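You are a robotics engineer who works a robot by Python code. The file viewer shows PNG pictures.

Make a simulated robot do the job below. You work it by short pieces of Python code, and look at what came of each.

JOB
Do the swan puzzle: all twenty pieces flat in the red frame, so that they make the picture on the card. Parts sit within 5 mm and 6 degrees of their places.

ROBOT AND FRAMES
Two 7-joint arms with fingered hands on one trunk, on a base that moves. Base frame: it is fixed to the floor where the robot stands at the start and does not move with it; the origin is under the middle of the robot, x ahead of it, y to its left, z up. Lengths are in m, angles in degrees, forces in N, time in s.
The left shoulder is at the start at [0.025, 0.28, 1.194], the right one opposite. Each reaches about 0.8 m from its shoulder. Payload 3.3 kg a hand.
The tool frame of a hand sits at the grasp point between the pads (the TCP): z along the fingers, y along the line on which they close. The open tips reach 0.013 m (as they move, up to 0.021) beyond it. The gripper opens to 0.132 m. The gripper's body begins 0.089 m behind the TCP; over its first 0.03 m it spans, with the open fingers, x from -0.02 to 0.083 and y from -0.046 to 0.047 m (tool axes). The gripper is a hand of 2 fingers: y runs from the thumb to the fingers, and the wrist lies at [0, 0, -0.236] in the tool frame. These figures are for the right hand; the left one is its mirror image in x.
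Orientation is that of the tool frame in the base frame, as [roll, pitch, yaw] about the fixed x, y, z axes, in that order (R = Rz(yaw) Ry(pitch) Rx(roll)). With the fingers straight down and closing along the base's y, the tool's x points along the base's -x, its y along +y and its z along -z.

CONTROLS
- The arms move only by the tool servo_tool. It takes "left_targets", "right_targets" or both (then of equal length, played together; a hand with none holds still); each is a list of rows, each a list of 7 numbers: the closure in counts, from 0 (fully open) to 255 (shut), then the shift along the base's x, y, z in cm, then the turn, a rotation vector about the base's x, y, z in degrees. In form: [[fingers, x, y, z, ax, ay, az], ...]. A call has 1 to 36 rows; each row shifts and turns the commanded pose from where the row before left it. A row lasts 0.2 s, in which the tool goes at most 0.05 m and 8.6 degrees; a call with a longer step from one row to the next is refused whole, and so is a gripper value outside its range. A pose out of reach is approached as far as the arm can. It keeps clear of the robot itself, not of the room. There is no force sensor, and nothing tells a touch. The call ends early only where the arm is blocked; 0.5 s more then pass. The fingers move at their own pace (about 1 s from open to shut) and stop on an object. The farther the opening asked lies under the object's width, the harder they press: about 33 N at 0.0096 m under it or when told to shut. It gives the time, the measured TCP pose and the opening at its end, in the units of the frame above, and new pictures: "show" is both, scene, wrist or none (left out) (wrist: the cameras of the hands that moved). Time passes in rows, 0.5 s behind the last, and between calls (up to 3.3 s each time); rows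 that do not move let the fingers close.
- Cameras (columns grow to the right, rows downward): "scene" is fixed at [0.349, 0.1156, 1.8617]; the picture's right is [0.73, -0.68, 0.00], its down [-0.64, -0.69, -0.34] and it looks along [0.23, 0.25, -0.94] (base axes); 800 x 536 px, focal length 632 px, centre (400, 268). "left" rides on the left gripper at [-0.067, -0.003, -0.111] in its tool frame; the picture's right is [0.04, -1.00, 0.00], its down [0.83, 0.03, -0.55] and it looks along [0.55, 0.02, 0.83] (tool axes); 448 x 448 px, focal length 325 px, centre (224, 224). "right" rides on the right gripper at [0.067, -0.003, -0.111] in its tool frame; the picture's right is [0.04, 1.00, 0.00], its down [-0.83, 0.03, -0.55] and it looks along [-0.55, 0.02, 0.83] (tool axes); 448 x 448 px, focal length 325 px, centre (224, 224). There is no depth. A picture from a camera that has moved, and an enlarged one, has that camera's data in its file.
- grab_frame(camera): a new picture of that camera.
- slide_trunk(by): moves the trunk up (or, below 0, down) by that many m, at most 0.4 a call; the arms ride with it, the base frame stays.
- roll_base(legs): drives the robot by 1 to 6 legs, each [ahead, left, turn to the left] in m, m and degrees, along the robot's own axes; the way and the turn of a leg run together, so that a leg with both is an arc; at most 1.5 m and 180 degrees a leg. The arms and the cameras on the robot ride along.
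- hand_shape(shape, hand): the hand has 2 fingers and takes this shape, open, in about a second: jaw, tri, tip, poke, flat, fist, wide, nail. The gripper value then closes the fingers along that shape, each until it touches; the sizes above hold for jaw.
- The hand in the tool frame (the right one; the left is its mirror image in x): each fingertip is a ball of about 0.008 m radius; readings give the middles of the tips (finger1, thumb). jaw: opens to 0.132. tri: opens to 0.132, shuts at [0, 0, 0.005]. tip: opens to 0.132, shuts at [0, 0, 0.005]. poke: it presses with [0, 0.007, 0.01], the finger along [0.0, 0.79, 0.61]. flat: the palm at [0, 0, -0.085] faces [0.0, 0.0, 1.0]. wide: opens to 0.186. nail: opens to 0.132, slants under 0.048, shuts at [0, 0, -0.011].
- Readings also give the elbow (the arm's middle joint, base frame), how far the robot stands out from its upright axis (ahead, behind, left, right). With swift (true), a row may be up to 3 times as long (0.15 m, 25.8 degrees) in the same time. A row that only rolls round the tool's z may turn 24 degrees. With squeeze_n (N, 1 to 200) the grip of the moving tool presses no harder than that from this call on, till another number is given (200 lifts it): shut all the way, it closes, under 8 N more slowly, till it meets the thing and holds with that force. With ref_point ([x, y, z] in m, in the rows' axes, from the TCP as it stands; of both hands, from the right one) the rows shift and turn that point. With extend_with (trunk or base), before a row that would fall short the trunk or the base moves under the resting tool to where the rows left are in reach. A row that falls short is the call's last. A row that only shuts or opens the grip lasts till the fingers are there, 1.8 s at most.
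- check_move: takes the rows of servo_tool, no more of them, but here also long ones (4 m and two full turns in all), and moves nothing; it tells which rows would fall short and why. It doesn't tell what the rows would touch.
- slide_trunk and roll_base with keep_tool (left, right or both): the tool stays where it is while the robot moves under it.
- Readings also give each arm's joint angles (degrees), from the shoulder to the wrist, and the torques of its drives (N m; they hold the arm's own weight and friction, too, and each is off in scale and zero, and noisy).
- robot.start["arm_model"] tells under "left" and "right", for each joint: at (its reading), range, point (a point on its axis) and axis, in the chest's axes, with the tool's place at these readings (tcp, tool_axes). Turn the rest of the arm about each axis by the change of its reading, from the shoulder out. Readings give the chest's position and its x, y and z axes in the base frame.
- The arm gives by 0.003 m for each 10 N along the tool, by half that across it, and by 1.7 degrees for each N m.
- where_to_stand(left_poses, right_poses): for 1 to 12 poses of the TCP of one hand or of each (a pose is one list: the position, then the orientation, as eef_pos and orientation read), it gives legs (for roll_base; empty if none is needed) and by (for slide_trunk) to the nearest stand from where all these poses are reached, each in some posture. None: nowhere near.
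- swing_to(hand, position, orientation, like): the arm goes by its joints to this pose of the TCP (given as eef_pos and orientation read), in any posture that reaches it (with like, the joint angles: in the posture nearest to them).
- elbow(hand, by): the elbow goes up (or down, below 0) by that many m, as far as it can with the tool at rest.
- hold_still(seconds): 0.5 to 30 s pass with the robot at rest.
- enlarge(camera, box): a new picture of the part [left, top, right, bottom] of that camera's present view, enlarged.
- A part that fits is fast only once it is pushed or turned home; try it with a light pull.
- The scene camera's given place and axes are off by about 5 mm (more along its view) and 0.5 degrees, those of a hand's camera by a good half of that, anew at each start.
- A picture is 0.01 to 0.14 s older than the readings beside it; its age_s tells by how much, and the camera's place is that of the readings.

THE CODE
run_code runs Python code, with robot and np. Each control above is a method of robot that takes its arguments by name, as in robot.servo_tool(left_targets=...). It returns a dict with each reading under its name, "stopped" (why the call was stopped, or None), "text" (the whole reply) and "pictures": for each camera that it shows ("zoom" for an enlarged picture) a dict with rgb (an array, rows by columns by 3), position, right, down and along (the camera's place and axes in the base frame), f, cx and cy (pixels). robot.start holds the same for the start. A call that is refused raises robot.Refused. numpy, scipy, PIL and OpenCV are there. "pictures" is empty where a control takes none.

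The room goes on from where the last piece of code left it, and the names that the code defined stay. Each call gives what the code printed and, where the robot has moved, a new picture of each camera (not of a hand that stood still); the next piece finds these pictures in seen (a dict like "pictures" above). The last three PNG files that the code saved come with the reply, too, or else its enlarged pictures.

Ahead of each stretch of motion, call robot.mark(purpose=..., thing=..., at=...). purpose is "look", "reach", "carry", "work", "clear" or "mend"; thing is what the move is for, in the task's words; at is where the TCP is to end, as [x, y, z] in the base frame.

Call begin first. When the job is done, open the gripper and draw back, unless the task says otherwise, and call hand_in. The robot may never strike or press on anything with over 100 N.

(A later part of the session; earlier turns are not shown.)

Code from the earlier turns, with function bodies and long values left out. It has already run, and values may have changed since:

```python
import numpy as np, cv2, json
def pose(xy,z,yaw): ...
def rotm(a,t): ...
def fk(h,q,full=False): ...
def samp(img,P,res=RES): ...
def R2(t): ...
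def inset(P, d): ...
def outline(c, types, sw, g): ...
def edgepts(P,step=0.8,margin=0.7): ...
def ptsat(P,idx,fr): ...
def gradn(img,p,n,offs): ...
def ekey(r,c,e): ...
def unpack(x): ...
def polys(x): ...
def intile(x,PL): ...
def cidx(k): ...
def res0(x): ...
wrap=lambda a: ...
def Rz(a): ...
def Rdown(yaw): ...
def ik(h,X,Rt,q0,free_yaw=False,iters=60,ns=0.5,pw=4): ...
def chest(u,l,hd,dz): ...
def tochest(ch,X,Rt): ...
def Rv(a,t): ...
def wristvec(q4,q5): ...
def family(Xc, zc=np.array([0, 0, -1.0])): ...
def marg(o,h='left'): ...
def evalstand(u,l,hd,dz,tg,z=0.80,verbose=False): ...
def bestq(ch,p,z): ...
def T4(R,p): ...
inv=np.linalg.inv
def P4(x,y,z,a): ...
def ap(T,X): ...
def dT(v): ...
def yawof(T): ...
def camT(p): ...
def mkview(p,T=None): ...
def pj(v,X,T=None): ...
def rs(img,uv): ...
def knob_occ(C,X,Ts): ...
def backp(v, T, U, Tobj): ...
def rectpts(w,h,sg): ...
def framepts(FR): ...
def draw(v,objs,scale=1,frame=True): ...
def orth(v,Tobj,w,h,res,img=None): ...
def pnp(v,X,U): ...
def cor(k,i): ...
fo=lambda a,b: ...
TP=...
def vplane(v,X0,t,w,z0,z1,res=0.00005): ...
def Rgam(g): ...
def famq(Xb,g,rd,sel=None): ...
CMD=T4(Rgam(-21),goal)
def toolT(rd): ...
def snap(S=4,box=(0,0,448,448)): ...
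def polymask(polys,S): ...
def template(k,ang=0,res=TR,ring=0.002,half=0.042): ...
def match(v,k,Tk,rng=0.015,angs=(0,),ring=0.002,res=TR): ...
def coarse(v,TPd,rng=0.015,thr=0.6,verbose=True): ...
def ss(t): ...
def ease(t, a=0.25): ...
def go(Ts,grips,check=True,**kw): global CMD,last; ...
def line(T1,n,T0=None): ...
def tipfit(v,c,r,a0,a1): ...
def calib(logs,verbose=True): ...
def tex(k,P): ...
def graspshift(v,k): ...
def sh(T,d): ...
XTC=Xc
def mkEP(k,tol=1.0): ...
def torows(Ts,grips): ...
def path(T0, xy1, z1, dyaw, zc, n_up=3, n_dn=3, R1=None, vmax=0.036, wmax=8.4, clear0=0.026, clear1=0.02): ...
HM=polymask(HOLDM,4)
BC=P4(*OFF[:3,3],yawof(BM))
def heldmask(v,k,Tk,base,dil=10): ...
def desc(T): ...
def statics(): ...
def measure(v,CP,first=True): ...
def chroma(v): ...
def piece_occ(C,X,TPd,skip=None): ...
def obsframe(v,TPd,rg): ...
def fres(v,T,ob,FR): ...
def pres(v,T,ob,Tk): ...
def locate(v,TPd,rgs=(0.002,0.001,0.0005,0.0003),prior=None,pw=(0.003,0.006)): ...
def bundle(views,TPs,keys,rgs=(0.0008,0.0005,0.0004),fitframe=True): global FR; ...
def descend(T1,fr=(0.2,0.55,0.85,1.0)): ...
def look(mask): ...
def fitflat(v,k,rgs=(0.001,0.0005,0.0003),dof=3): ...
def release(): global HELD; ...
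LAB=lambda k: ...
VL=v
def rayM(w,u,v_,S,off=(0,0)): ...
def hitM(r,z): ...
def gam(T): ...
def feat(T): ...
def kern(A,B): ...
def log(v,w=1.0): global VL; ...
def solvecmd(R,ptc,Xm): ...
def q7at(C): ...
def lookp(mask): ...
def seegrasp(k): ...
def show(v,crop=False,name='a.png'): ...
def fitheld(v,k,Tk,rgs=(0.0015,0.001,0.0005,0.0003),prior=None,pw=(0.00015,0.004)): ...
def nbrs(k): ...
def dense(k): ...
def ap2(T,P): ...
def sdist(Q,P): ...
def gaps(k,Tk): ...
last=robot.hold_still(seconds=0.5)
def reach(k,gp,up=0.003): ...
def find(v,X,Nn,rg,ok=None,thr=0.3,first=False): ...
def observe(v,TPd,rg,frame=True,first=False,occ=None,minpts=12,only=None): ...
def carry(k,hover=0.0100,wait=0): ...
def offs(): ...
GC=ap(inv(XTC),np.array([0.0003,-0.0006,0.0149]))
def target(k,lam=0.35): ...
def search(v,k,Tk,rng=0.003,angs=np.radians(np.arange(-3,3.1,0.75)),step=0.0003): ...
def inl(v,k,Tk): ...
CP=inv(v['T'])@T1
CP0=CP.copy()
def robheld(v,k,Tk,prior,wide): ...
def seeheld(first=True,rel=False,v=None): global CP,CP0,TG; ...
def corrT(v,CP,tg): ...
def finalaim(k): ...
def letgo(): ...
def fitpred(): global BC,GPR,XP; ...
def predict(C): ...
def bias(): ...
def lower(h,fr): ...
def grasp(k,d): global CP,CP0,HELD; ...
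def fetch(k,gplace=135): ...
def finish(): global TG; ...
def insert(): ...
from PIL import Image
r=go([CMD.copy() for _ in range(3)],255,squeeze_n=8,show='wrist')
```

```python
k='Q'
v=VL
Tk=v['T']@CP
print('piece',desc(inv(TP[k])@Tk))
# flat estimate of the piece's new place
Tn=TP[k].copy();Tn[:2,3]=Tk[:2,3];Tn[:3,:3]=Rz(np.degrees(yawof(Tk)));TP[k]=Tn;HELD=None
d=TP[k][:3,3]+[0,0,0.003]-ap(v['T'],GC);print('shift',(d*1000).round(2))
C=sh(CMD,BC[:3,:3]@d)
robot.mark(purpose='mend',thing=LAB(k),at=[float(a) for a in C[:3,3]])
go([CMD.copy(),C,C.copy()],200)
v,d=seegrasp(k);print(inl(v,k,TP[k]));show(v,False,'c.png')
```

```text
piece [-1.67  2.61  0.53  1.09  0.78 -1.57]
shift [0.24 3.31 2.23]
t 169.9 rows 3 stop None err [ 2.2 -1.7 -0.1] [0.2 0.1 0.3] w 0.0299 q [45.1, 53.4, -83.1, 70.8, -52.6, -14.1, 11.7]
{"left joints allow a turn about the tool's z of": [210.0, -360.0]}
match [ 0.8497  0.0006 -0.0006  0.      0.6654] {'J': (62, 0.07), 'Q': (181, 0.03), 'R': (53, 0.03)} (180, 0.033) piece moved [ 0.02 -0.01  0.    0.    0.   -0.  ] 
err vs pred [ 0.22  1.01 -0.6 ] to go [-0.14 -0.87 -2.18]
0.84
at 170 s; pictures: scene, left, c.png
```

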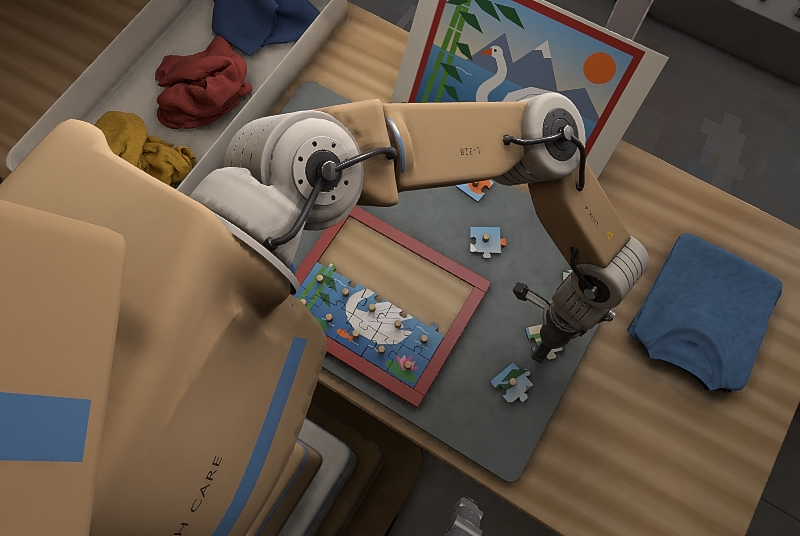

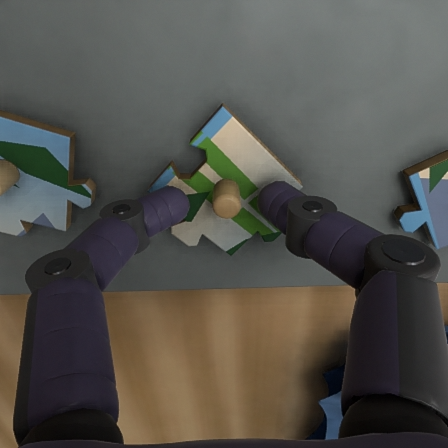

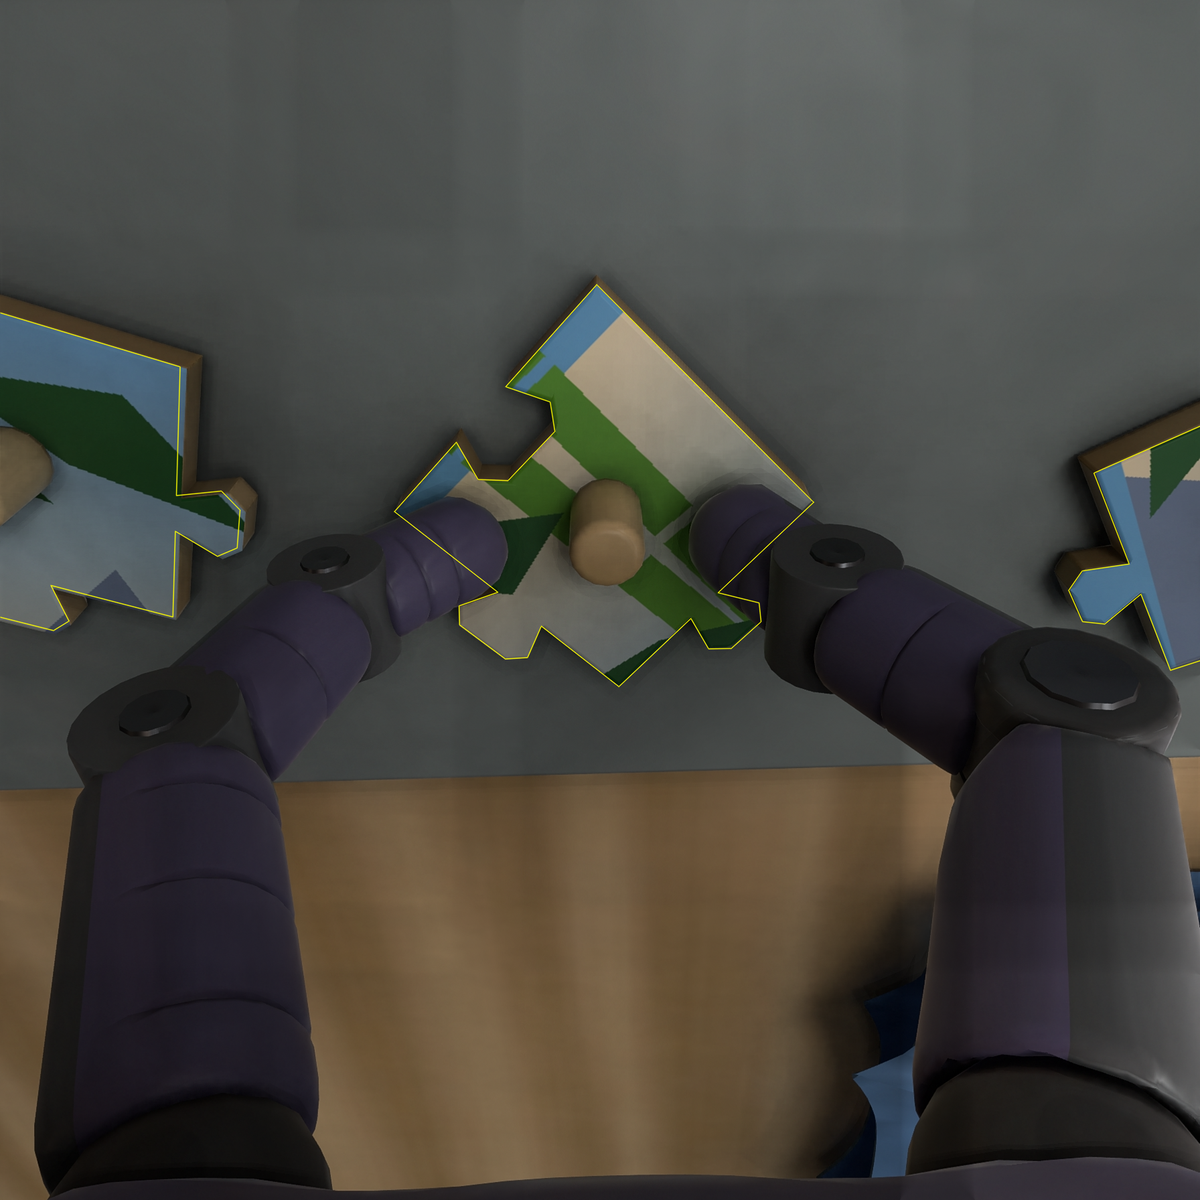

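```python
k='Q'
T0=v['T'].copy();rel=inv(T0)@TP[k]
info=locate(v,{a:T for a,T in TP.items() if a!=k},(0.0015,0.001,0.0006,0.0004,0.0003),pw=(0.0015,0.002));print(info,desc(inv(T0)@v['T']))
Tn=v['T']@rel;Tf=TP[k].copy();Tf[:2,3]=Tn[:2,3];Tf[:3,:3]=Rz(np.degrees(yawof(Tn)));TP[k]=Tf;print(fitflat(v,k,(0.001,0.0005,0.0003)),inl(v,k,TP[k]))
info=locate(v,TP,(0.0005,0.0003),pw=(0.0015,0.002));print(info,fitflat(v,k,(0.0004,0.0003)))
VL=v;d=TP[k][:3,3]-ap(v['T'],GC);print(d*1000);d[2]+=0.0006
assert np.hypot(d[0],d[1])<0.002 and -0.003<d[2]<0.0005
robot.mark(purpose='reach',thing=LAB(k),at=[float(a) for a in CMD[:3,3]+BC[:3,:3]@d])
v=grasp(k,d);carry(k,wait=2 if last['left_grip_width']>0.0105 else 0);v=seeheld()
```

```text
{'J': (62, 0.04), 'R': (90, 0.05)} [-0.57  0.04 -0.66  0.01  0.01  0.06]
(171, 0.039) 0.76
{'J': (62, 0.04), 'Q': (176, 0.04), 'R': (93, 0.04)} (173, 0.034)
[ 0.03192284 -0.87147255 -2.66822703]
t 171.5 rows 4 stop None err [ 3.1 -0.3  0.3] [0.2 0.1 0.3] w 0.0099 q [44.9, 53.1, -83.1, 70.4, -52.3, -14.1, 11.5]
{"left joints allow a turn about the tool's z of": [210.0, -360.0]}
{'J': 89, 'R': 94} cam dev [-0.49  0.28 -0.11] held (159, 0.031, 0.88, 'prior') moved [ 0.5   0.37  0.09  0.08 -0.17 -0.05] in tool [   1.39   -0.21   15.3  -179.48   -0.38   46.58]
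carry Q rot 46 q7 11.5 31 gamma 136
t 175.9 rows 21 stop None err [ 2.7 -0.2  0.3] [ 0.3 -0.1 -0. ] w 0.0098 q [-9.2, 70.9, -105.4, 115.5, 32.4, -41.5, 29.3]
{"left joints allow a turn about the tool's z of": [210.0, -140.0]}
 held (157, 0.031, 0.92, 'prior') slip [-0.03 -0.2  -0.07 -0.12  0.17  0.26] | n {'A': 31, 'C': 43, 'D': 35, 'G': 202, 'H': 121, 'L': 198, 'P': 108, 'S': 54, 'T': 126, 'frame': 330} | nb {'L': [0.02, -0.02, -0.03, 0.83], 'G': [0.06, 0.02, -0.03, 0.8]} 
 dev [-0.06 -0.57 -0.33] target [-0.28 -0.18 -0.3 ] {'L': 0.5, 'G': 0.21, 'fr': 0.68} 
 vs target [-0.11 -0.76  9.59  0.51  0.75  0.23] gaps {'L': 0.05, 'G': 0.14, 'fr': 0.67}
at 176 s; pictures: scene, left, a.png
```

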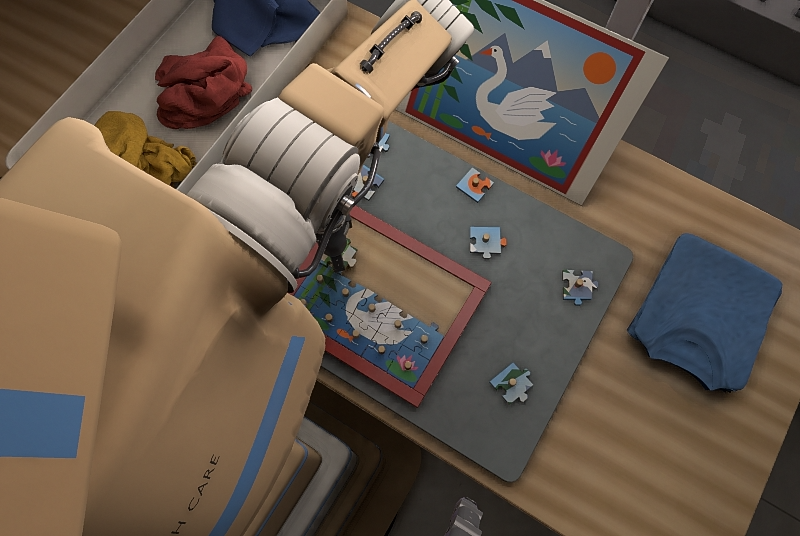

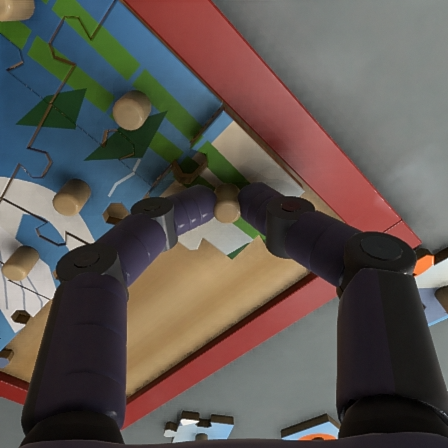

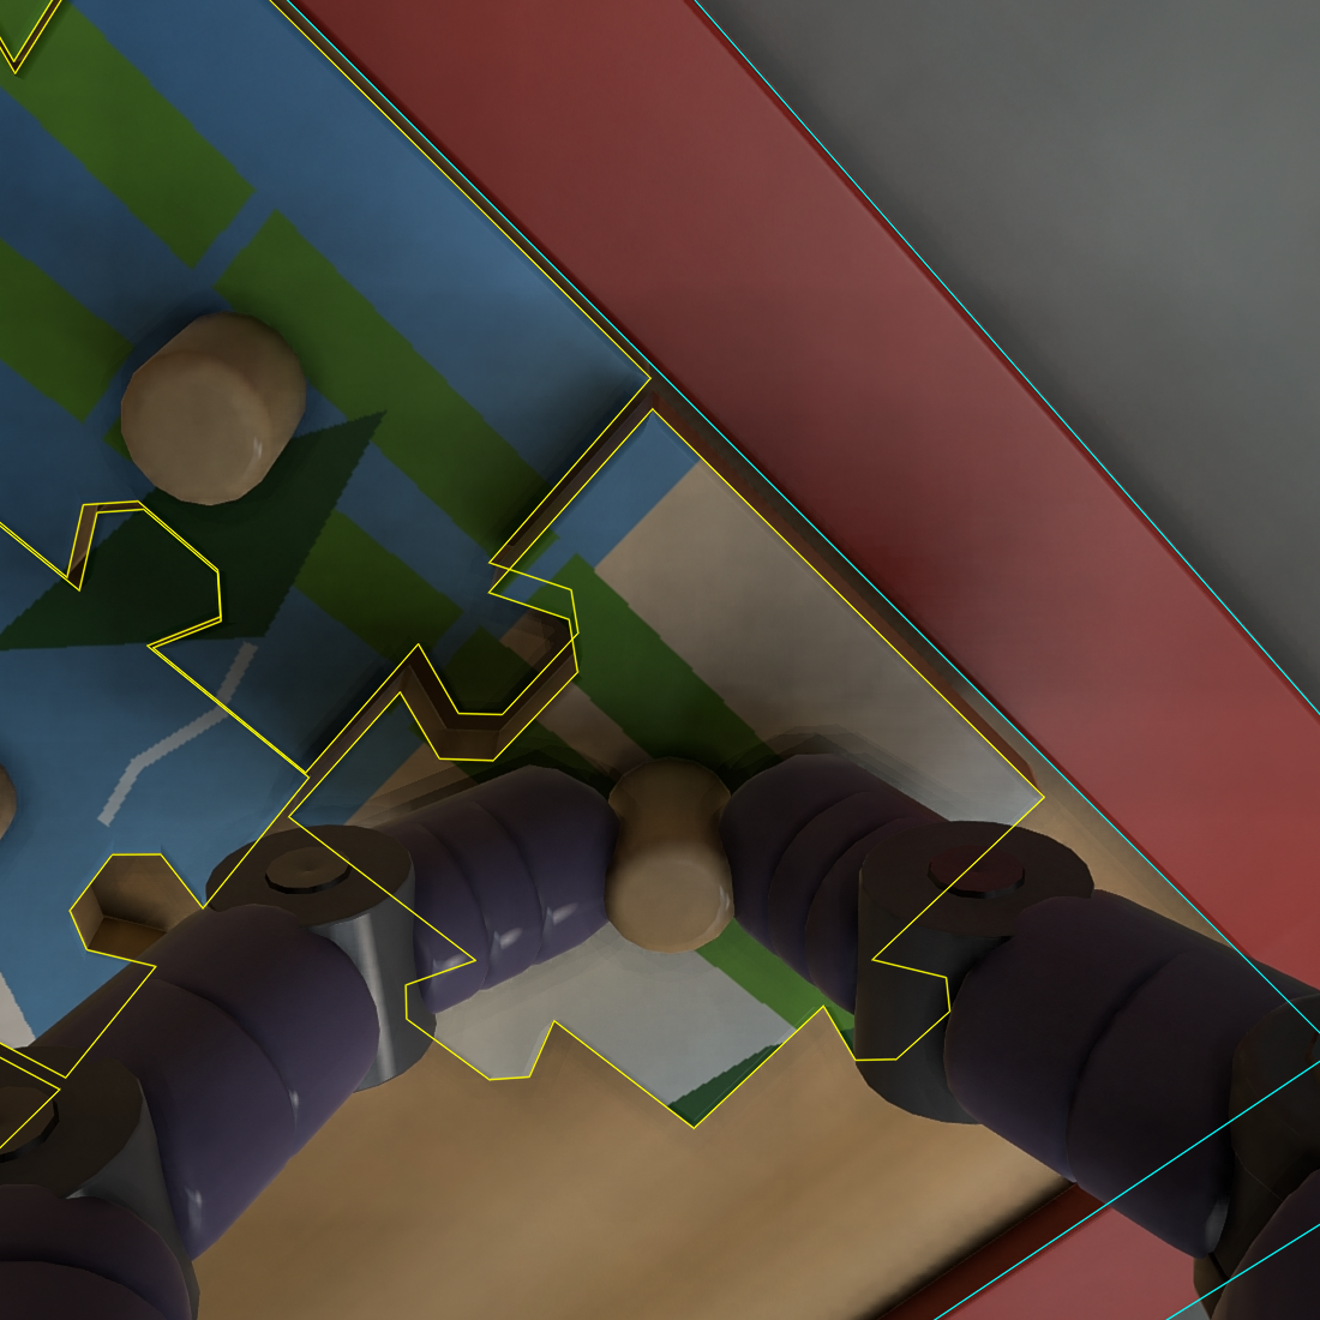

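```python
def fetch(k,gplace=135):
    rot=wrap(-np.degrees(yawof(TP[k])));reach(k,(gplace-rot)%360);v,d=seegrasp(k)
    if not(np.hypot(d[0],d[1])<0.005 and -0.006<d[2]<0.001 and inl(v,k,TP[k])>0.7): show(v,False,'c.png');raise Exception('grasp view')
    d[2]+=0.0005
    v=grasp(k,d);carry(k,wait=2 if last['left_grip_width']>0.0105 else 0);v=seeheld();return v
v=insert();v=letgo();v=fetch('J')
```

```text
lower [ 0.84  0.33 -1.19] bias [ 0. -0. -0.]
t 176.7 rows 2 stop None err [ 2.  -1.2  0.3] [0.1 0.1 0.2] w 0.0098 q [-9.9, 70.9, -105.7, 114.8, 34.0, -39.8, 28.6]
{"left joints allow a turn about the tool's z of": [210.0, -140.0]}
 held (156, 0.032, 0.92, 'prior') slip [-0.    0.   -0.   -0.    0.    0.02] | n {'A': 37, 'C': 45, 'D': 30, 'F': 12, 'G': 204, 'H': 129, 'L': 196, 'P': 109, 'S': 54, 'T': 129, 'frame': 333} | nb {'L': [-0.0, -0.0, 0.02, 0.81], 'G': [0.02, 0.01, -0.02, 0.82]} 
 dev [ 0.24 -0.55  0.74] target [-0.28 -0.18 -0.3 ] {'L': 0.49, 'G': 0.23, 'fr': 0.67} 
 vs target [ 0.25 -0.54  9.14 -0.16 -0.08  0.23] gaps {'L': 0.13, 'G': -0.18, 'fr': 1.02}
lower [ 0.34  0.29 -4.91] bias [-0.07  0.16 -0.23]
t 177.8 rows 3 stop None err [ 3.9 -0.3  1.5] [0.1 0.1 0.5] w 0.0098 q [-9.7, 70.3, -105.4, 113.4, 33.2, -39.4, 29.5]
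{"left joints allow a turn about the tool's z of": [210.0, -140.0]}
 held (156, 0.033, 0.92, 'prior') slip [-0.   -0.01  0.    0.01  0.01  0.  ] | n {'A': 21, 'C': 39, 'F': 13, 'G': 191, 'H': 66, 'L': 191, 'P': 103, 'S': 52, 'T': 109, 'frame': 297} | nb {'L': [-0.0, -0.0, -0.01, 0.87], 'G': [0.0, -0.0, 0.01, 0.82]} 
 dev [-0.11  0.16 -0.44] target [-0.28 -0.18 -0.31] {'L': 0.49, 'G': 0.23, 'fr': 0.67} 
 vs target [-0.06  0.    3.8  -0.15 -0.08  0.26] gaps {'L': 0.47, 'G': 0.29, 'fr': 0.73}
final aim [-0.36 -0.04 -0.12]
lower [ 0.14  0.08 -3.81] bias [0.02 0.   0.11]
t 178.6 rows 3 stop None err [ 2.  -0.5  0.1] [0.1 0.1 0.5] w 0.0098 q [-9.7, 69.6, -105.2, 112.4, 32.6, -39.3, 30.0]
{"left joints allow a turn about the tool's z of": [210.0, -140.0]}
 held (156, 0.005, 0.92, 'prior') slip [ 0.06  0.06  0.07  0.1  -0.15  0.09] | n {'C': 36, 'F': 12, 'G': 175, 'H': 15, 'L': 190, 'P': 95, 'S': 56, 'T': 94, 'frame': 292} | nb {'L': [-0.0, -0.01, 0.01, 0.9], 'G': [-0.0, -0.0, 0.01, 0.83]} 
 dev [-0.29 -0.59 -0.38] target [-0.29 -0.19 -0.31] {'L': 0.49, 'G': 0.23, 'fr': 0.66} 
 vs target [-0.32 -0.36 -0.31 -0.04 -0.21  0.32] gaps {'L': 0.45, 'G': 0.36, 'fr': 0.48}
t 180.6 rows 5 stop None err [ 3.8 -0.8 -0.5] [0.2 0.2 0.2] w 0.0285 q [-11.5, 74.1, -106.0, 119.9, 37.5, -40.5, 24.3]
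{"left joints allow a turn about the tool's z of": [200.0, -150.0]}
released Q {'A': 27, 'C': 87, 'D': 146, 'G': 247, 'H': 213, 'I': 43, 'L': 275, 'P': 126, 'S': 17, 'T': 164, 'frame': 357} (195, 0.021) 0.88 
 shift [-0.07  0.02 -0.06] 6dof vs slot [-0.64 -0.46 -0.22 -0.13  0.09 -0.04] {'L': 0.38, 'G': 0.46, 'fr': 0.39} nb {'P': [-0.02, 0.03, -0.15, 0.88], 'L': [0.0, 0.02, -0.0, 0.85], 'G': [0.01, -0.01, 0.01, 0.85]}
{'N': [0.74, -0.3, 0.09], 'L': [-0.43, -0.38, 0.08], 'G': [-0.81, 0.24, 0.19], 'C': [0.09, 0.5, -0.46], 'S': [0.72, -0.21, 0.07], 'A': [0.17, -0.14, 0.2], 'Q': [-0.68, -0.53, -0.05]}
reach J dyaw 27 q7 24.3 75
t 185.6 rows 19 stop None err [ 1.5 -1.6  0.3] [-0.1  0.1  0.3] w 0.0284 q [46.1, 50.2, -79.0, 36.0, -53.9, 3.0, 57.5]
{"left joints allow a turn about the tool's z of": [270.0, -360.0]}
match [ 0.8143 -0.0003  0.0006  0.      0.7074] {'J': (224, 0.03)} (224, 0.028) piece moved [-0.    0.    0.    0.    0.   -0.01] 
err vs pred [ 0.5  -0.43  0.42] to go [-0.49  0.4  -3.42]
t 187.3 rows 4 stop None err [ 3.1 -0.4  0.4] [-0.1  0.2  0.3] w 0.007 q [46.1, 49.3, -79.5, 34.0, -53.5, 3.9, 56.8]
{"left joints allow a turn about the tool's z of": [270.0, -360.0]}
Traceback (most recent call last):
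  File "code71", line 5, in fetch
    v=grasp(k,d);carry(k,wait=2 if last['left_grip_width']>0.0105 else 0);v=seeheld();return v
  File "code60", line 7, in grasp
    info=locate(v,statics(),(0.0015,0.001,0.0005,0.0003),pw=(0.0005,0.0015));v['mask']=HM
  File "code36", line 68, in locate
    r=least_squares(res,np.zeros(6),x_scale=1e-3,max_nfev=30);v['T']=T0@dT(r.x)
  File "code36", line 65, in res
    R=np.concatenate(R)*1000;c=rg*200;R=np.sign(R)*c*np.sqrt(np.log1p((R/c)**2))
      ~~~~~~~~~~~~~~^^^
ValueError: need at least one array to concatenate
at 187 s; pictures: scene, left, a.png, b.png
```

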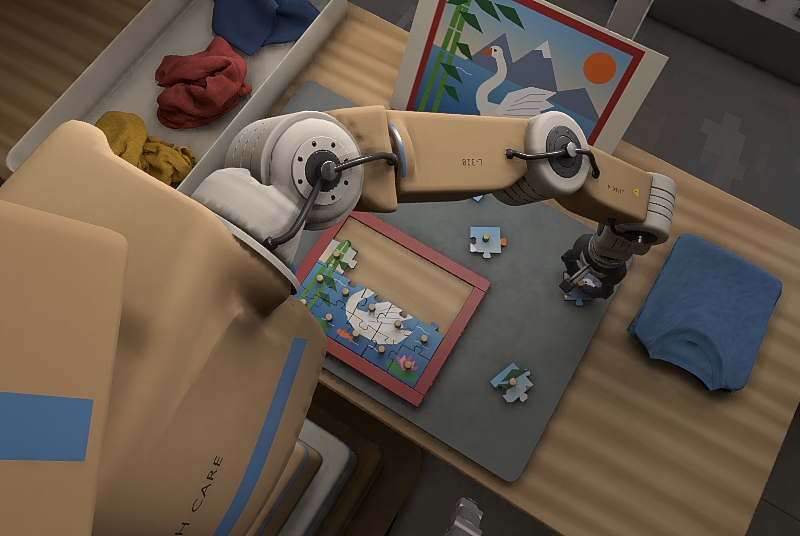

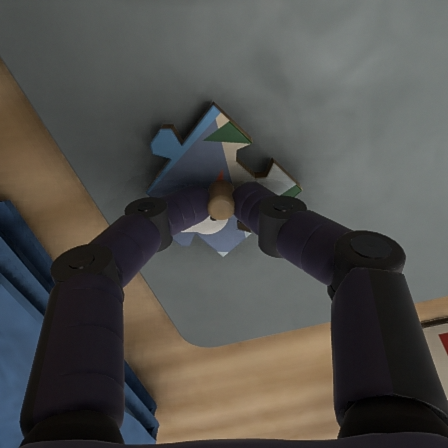

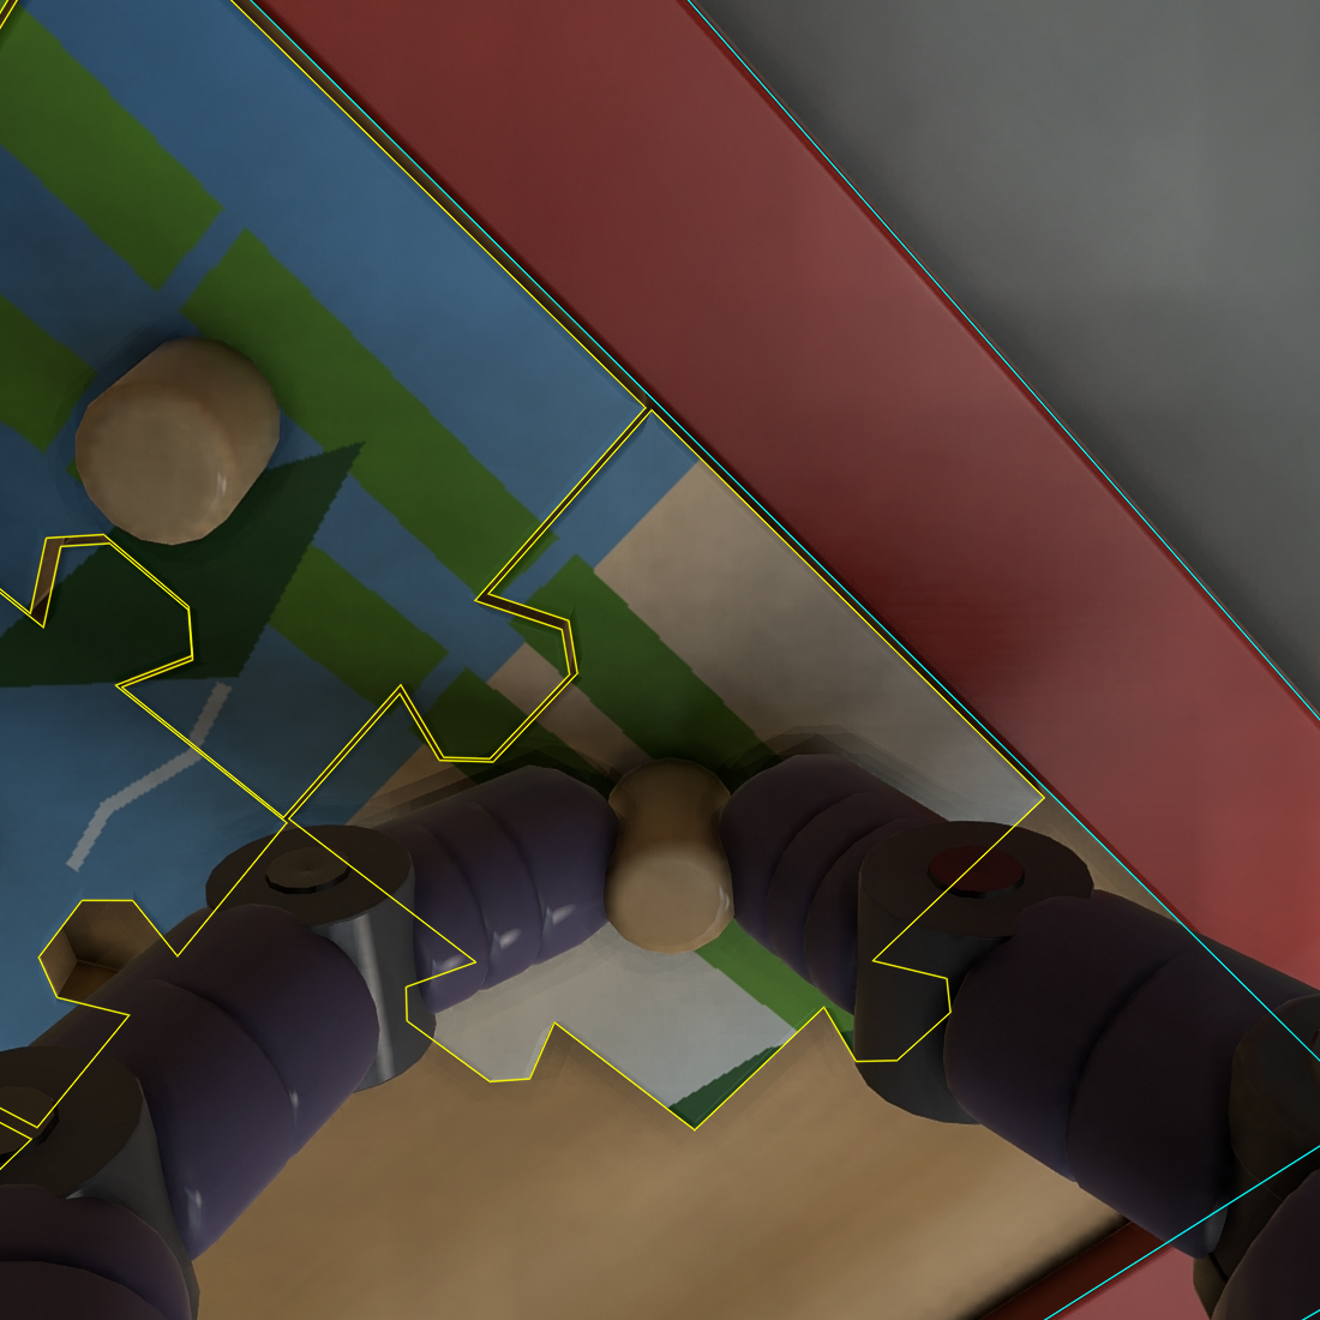

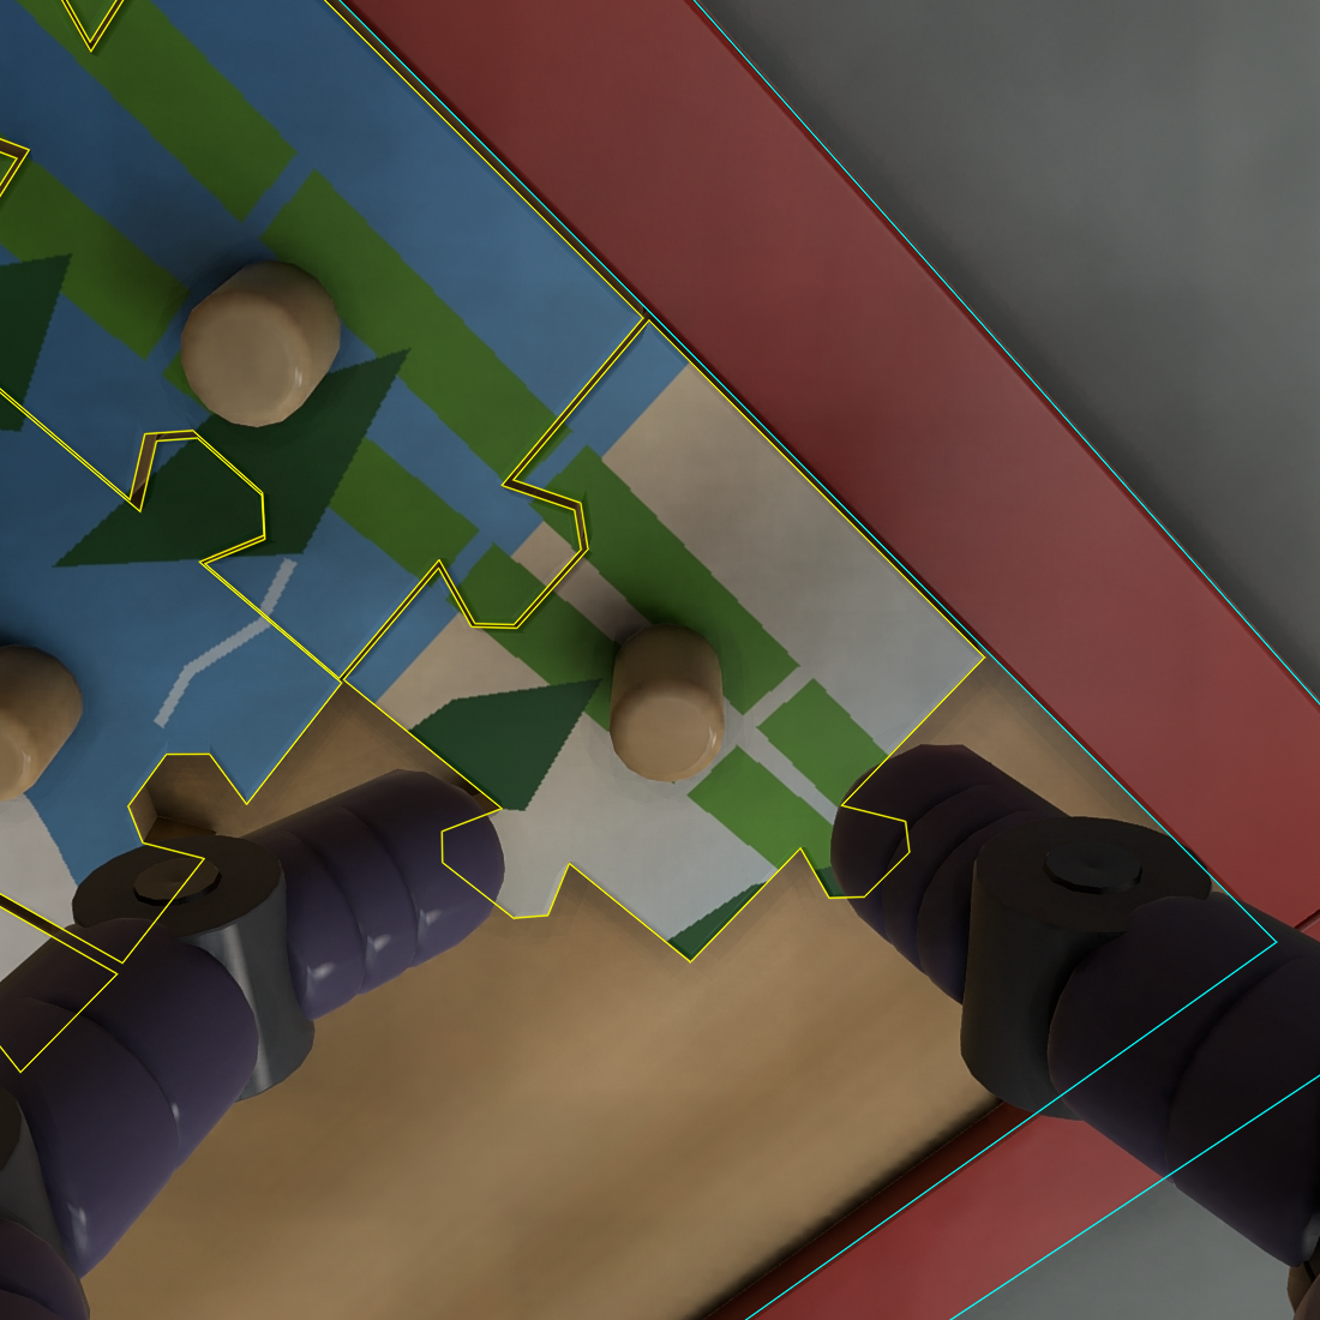

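```python
def seegrip(k):
    global CP,CP0
    v=lookp(HM);v['T']=VL['T']@inv(VL['cmd']@XTC)@CMD@XTC;T0=v['T'].copy()
    Tk,inf=robheld(v,k,TP[k],TP[k],True);v['mask']=heldmask(v,k,Tk,HM,6)
    try: info=locate(v,statics(),(0.0015,0.001,0.0005,0.0003),pw=(0.0005,0.0015))
    except ValueError: info={};v['T']=T0.copy()
    v['mask']=HM
    Tk,inf=robheld(v,k,v['T']@inv(T0)@Tk,TP[k],False);CP=inv(v['T'])@Tk;CP0=CP.copy()
    print({a:b[0] for a,b in info.items()},'cam dev',((v['T']@inv(XTC)-T0@inv(XTC))[:3,3]*1000).round(2),'held',inf,'moved',desc(inv(TP[k])@Tk),'in tool',desc(XTC@CP));log(v,0.5 if info else 0.1);show(v,True)
    assert 0.005<last['left_grip_width']<0.0155 and inf[2]>0.7
    return v
def grasp(k,d):
    global HELD
    C=sh(CMD,BC[:3,:3]@d);go([C]+[C.copy() for _ in range(3)],[200,255,255,255],squeeze_n=8);HELD=k
    return seegrip(k)
print(HELD)
v=seegrip('J');carry('J');v=seeheld()
```

```text
J
{} cam dev [0. 0. 0.] held (197, 0.028, 0.87, 'prior') moved [ 1.7  -2.58  0.   -0.03  0.01 -0.  ] in tool [  -0.32    2.43   15.39 -180.      0.11   45.09]
carry J rot -28 q7 56.8 40 gamma 135
t 192.2 rows 21 stop None err [ 2.4 -0.2  0.4] [-0.2  0.1  0.2] w 0.0071 q [-1.3, 74.9, -101.0, 118.1, 16.6, -42.4, 37.2]
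{"left joints allow a turn about the tool's z of": [210.0, -130.0]}
 held (193, 0.032, 0.86, 'prior') slip [ 0.11 -0.08 -0.09 -0.13  0.09 -0.01] | n {'A': 49, 'C': 155, 'G': 224, 'H': 216, 'I': 48, 'L': 123, 'Q': 186, 'S': 38, 'T': 97, 'frame': 243} | nb {'G': [-0.02, -0.01, 0.02, 0.83], 'Q': [0.03, 0.03, -0.02, 0.88]} 
 dev [-0.52  0.18 -0.54] target [-0.69  0.02  0.22] {'G': 0.27, 'Q': 0.22, 'L': 1.11, 'C': 1.58, 'fr': 50.51} 
 vs target [-0.42  0.11  9.38 -0.2  -0.12  0.12] gaps {'G': 0.5, 'Q': -0.06, 'L': 1.03, 'C': 1.97, 'fr': 50.46}
at 192 s; pictures: scene, left, a.png
```

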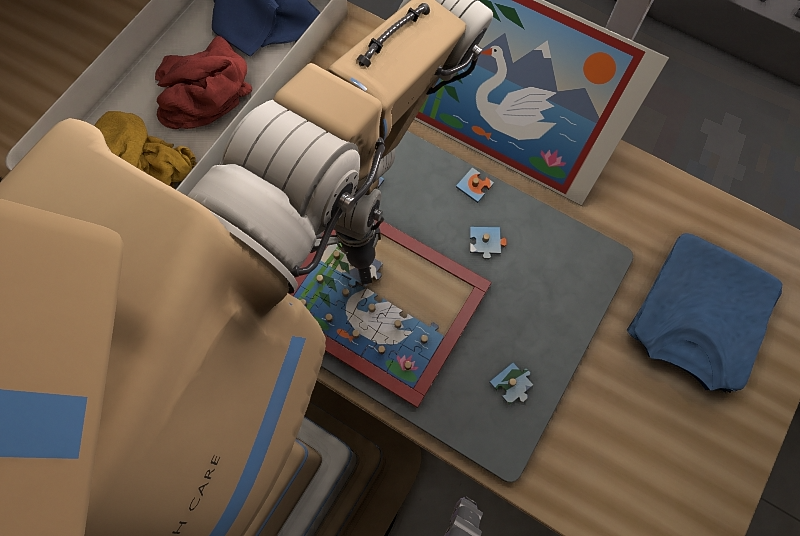

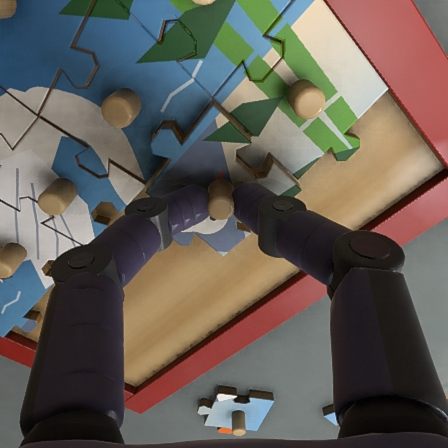

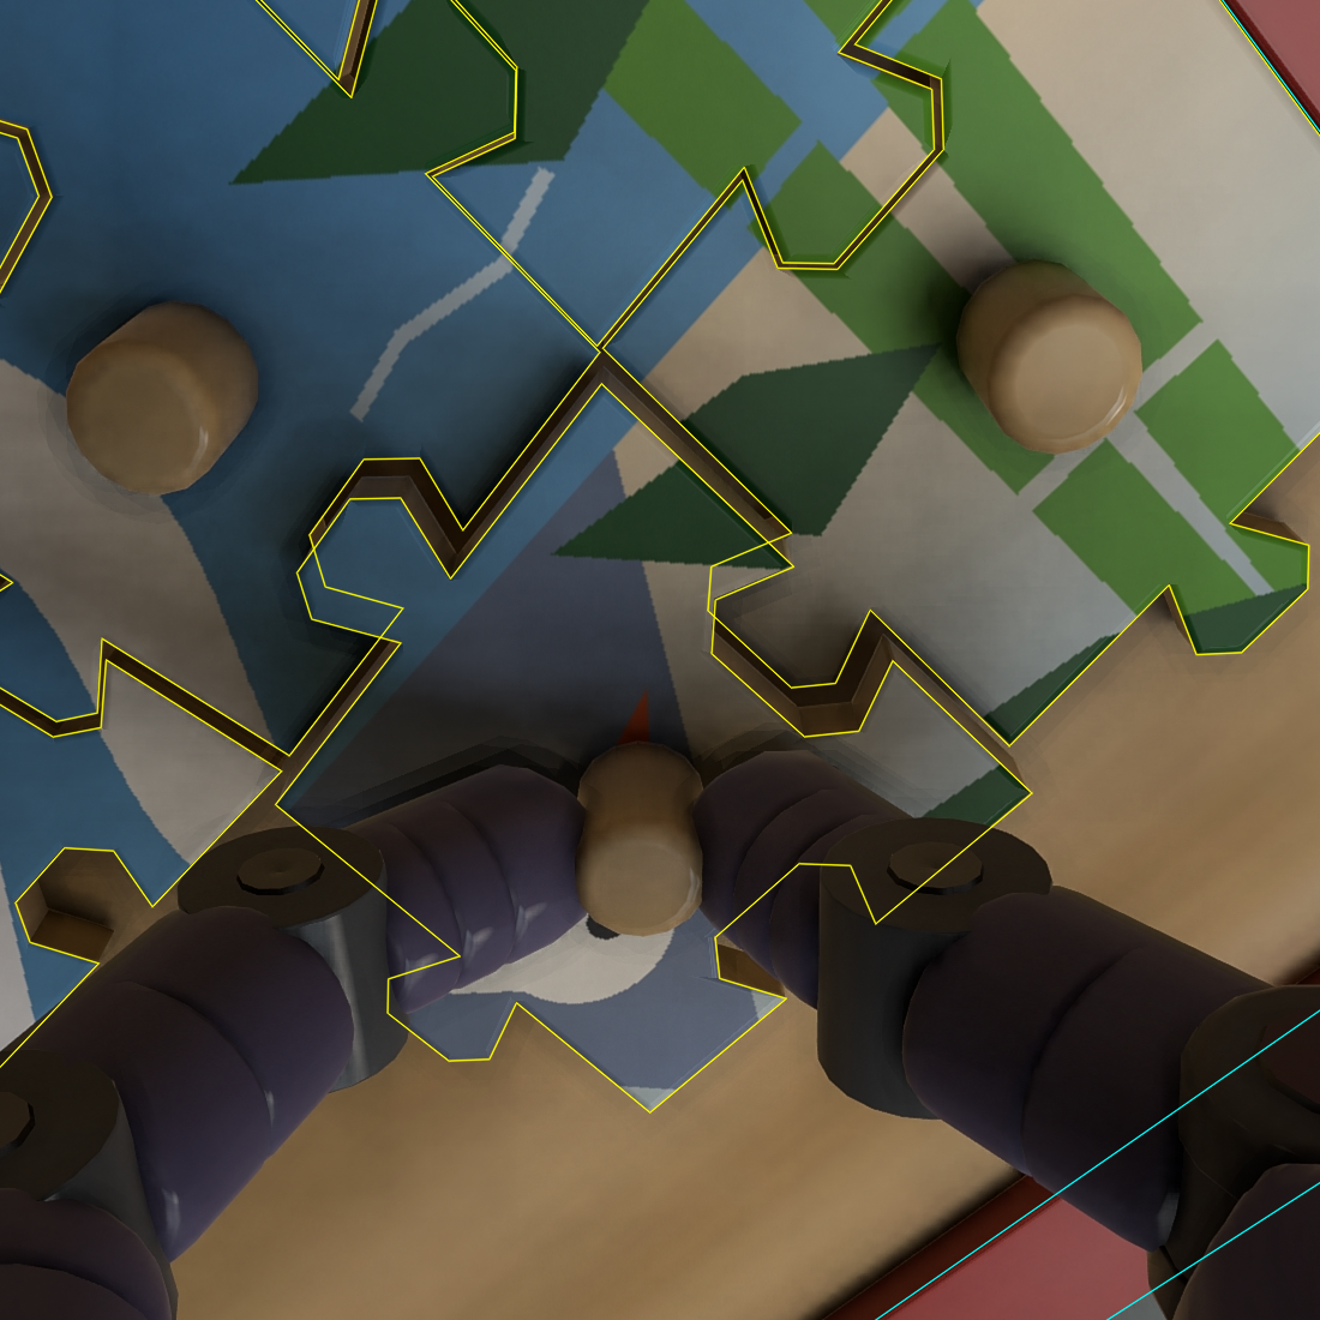

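```python
v=insert();v=letgo();v=fetch('M')
```

```text
lower [ 0.03 -0.43 -0.98] bias [ 0. -0. -0.]
t 192.7 rows 2 stop None err [2.9 0.2 0.9] [-0.2  0.1  0.3] w 0.0071 q [-1.3, 74.9, -100.9, 118.0, 16.5, -42.3, 37.4]
{"left joints allow a turn about the tool's z of": [210.0, -130.0]}
 held (194, 0.03, 0.87, 'prior') slip [-0.   -0.   -0.    0.    0.01 -0.  ] | n {'A': 52, 'C': 154, 'D': 15, 'G': 260, 'H': 215, 'I': 46, 'L': 121, 'Q': 192, 'S': 38, 'T': 96, 'frame': 243} | nb {'G': [-0.01, 0.02, -0.01, 0.81], 'Q': [0.0, 0.01, -0.01, 0.9]} 
 dev [-0.28  0.53  0.59] target [-0.69  0.03  0.21] {'G': 0.26, 'Q': 0.21, 'L': 1.12, 'C': 1.58, 'fr': 50.5} 
 vs target [-0.29  0.53  8.99 -0.2  -0.13  0.14] gaps {'G': 0.4, 'Q': -0.3, 'L': 1.48, 'C': 1.92, 'fr': 50.03}
lower [-0.28 -0.29 -4.81] bias [ 0.09 -0.16 -0.18]
t 193.7 rows 3 stop None err [2.8 0.7 0.4] [-0.2  0.1  0.6] w 0.0071 q [-1.2, 74.0, -100.7, 116.8, 16.0, -42.1, 37.9]
{"left joints allow a turn about the tool's z of": [210.0, -130.0]}
 held (195, 0.034, 0.89, 'prior') slip [-0.05 -0.03 -0.01 -0.02  0.04 -0.09] | n {'A': 49, 'C': 139, 'G': 212, 'H': 189, 'I': 41, 'L': 123, 'Q': 177, 'S': 33, 'T': 94, 'frame': 233} | nb {'G': [0.01, -0.02, -0.05, 0.83], 'Q': [0.0, 0.01, 0.01, 0.91]} 
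 dev [ 0.31 -0.3  -0.37] target [-0.67  0.02  0.2 ] {'G': 0.28, 'Q': 0.22, 'L': 1.12, 'C': 1.58, 'fr': 50.5} 
 vs target [ 0.16 -0.14  3.79 -0.22 -0.11  0.1 ] gaps {'G': 0.02, 'Q': 0.31, 'L': 1.1, 'C': 1.37, 'fr': 50.69}
final aim [-0.35  0.14  0.08]
lower [ 0.27 -0.21 -3.79] bias [-0.1   0.07  0.1 ]
t 194.5 rows 3 stop None err [4.2 0.5 0.4] [-0.1  0.   0.1] w 0.0071 q [-1.0, 73.5, -100.6, 115.9, 15.2, -41.7, 38.0]
{"left joints allow a turn about the tool's z of": [210.0, -130.0]}
 held (191, 0.034, 0.87, 'prior') slip [ 0.09  0.11  0.09  0.07 -0.1   0.09] | n {'A': 52, 'C': 129, 'G': 212, 'H': 169, 'I': 34, 'L': 125, 'Q': 136, 'S': 25, 'T': 91, 'frame': 210} | nb {'G': [0.03, -0.05, -0.1, 0.85], 'Q': [0.13, 0.18, 0.44, 0.91]} 
 dev [-0.22  0.39 -0.05] target [-0.49  0.13 -0.08] {'G': 0.4, 'Q': 0.4, 'L': 1.35, 'C': 1.51, 'fr': 50.27} 
 vs target [ 0.12  0.45  0.03 -0.18 -0.16 -0.03] gaps {'G': 0.13, 'Q': -0.07, 'L': 1.81, 'C': 1.48, 'fr': 49.81}
t 196.5 rows 5 stop None err [ 2.6 -0.3 -0.1] [-0.   0.1  0.1] w 0.0283 q [-1.9, 78.5, -100.8, 123.3, 17.7, -43.6, 35.0]
{"left joints allow a turn about the tool's z of": [210.0, -130.0]}
released J {'C': 248, 'D': 47, 'G': 282, 'H': 221, 'I': 111, 'L': 120, 'Q': 253, 'S': 66, 'T': 118, 'frame': 259} (262, 0.028) 0.87 
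 shift [-0.09  0.14  0.11] 6dof vs slot [-0.51  0.69  0.23 -0.42 -0.1  -0.06] {'G': 0.13, 'Q': -0.1, 'L': 1.9, 'C': 1.61, 'fr': 49.72} nb {'T': [0.02, 0.03, -0.04, 1.0], 'L': [-0.03, -0.01, 0.02, 0.84], 'G': [0.03, 0.0, -0.02, 0.85], 'C': [0.02, -0.04, 0.05, 0.98], 'Q': [-0.02, 0.03, -0.0, 0.88]}
{'L': [-0.46, -0.39, 0.1], 'G': [-0.77, 0.18, 0.03], 'C': [0.12, 0.46, -0.42], 'S': [0.72, -0.21, 0.07], 'A': [0.17, -0.14, 0.2], 'Q': [-0.53, -0.26, 0.38], 'J': [-0.46, 0.72, -0.0]}
reach M dyaw -81 q7 35.0 -62
t 200.9 rows 17 stop None err [ 3.3 -0.1  0.5] [-0.2  0.1  0.3] w 0.0284 q [-37.1, 43.0, -111.6, 79.9, 63.6, -31.6, -57.7]
{"left joints allow a turn about the tool's z of": [130.0, -250.0]}
match [0.8953 0.0003 0.0009 0.     0.6875] {'M': (189, 0.03), 'O': (285, 0.03), 'P': (89, 0.04), 'frame': (19, 0.04)} (190, 0.033) piece moved [-0.    0.01  0.    0.    0.    0.01] 
err vs pred [-0.95  0.36  0.03] to go [ 1.   -0.32 -3.03]
t 202.8 rows 4 stop None err [2.9 0.2 0.5] [-0.2  0.1  0.3] w 0.0089 q [-36.8, 43.0, -111.4, 79.7, 63.0, -31.7, -57.4]
{"left joints allow a turn about the tool's z of": [130.0, -250.0]}
{'O': 270, 'P': 76, 'frame': 17} cam dev [0.47 0.16 0.07] held (166, 0.037, 0.83, 'prior') moved [ 0.95 -0.35  0.09  0.04 -0.06 -0.19] in tool [   0.44    0.72   15.39 -179.85   -0.01   45.3 ]
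carry M rot 82 q7 -57.4 41 gamma 136
t 207.7 rows 20 stop None err [4.  1.  0.3] [0.2 0.1 0.1] w 0.0089 q [-1.7, 75.8, -83.8, 119.2, -5.9, -43.6, 48.2]
{"left joints allow a turn about the tool's z of": [220.0, -120.0]}
 held (180, 0.034, 0.93, 'prior') slip [-0.09 -0.12  0.07  0.08 -0.05 -0.06] | n {'A': 41, 'C': 249, 'E': 41, 'G': 142, 'H': 225, 'I': 95, 'J': 237, 'Q': 90, 'S': 162, 'frame': 171} | nb {'C': [0.02, 0.01, -0.01, 0.81], 'J': [-0.01, 0.02, -0.02, 0.91]} 
 dev [-0.58  0.02 -0.1 ] target [0.05 0.73 0.23] {'C': 0.42, 'J': 0.41, 'G': 1.94, 'S': 2.12, 'fr': 49.57} 
 vs target [-0.68 -0.11  9.96  0.28  0.04 -0.14] gaps {'C': -0.22, 'J': 0.44, 'G': 1.36, 'S': 2.51, 'fr': 49.74}
at 208 s; pictures: scene, left, b.png, a.png
```

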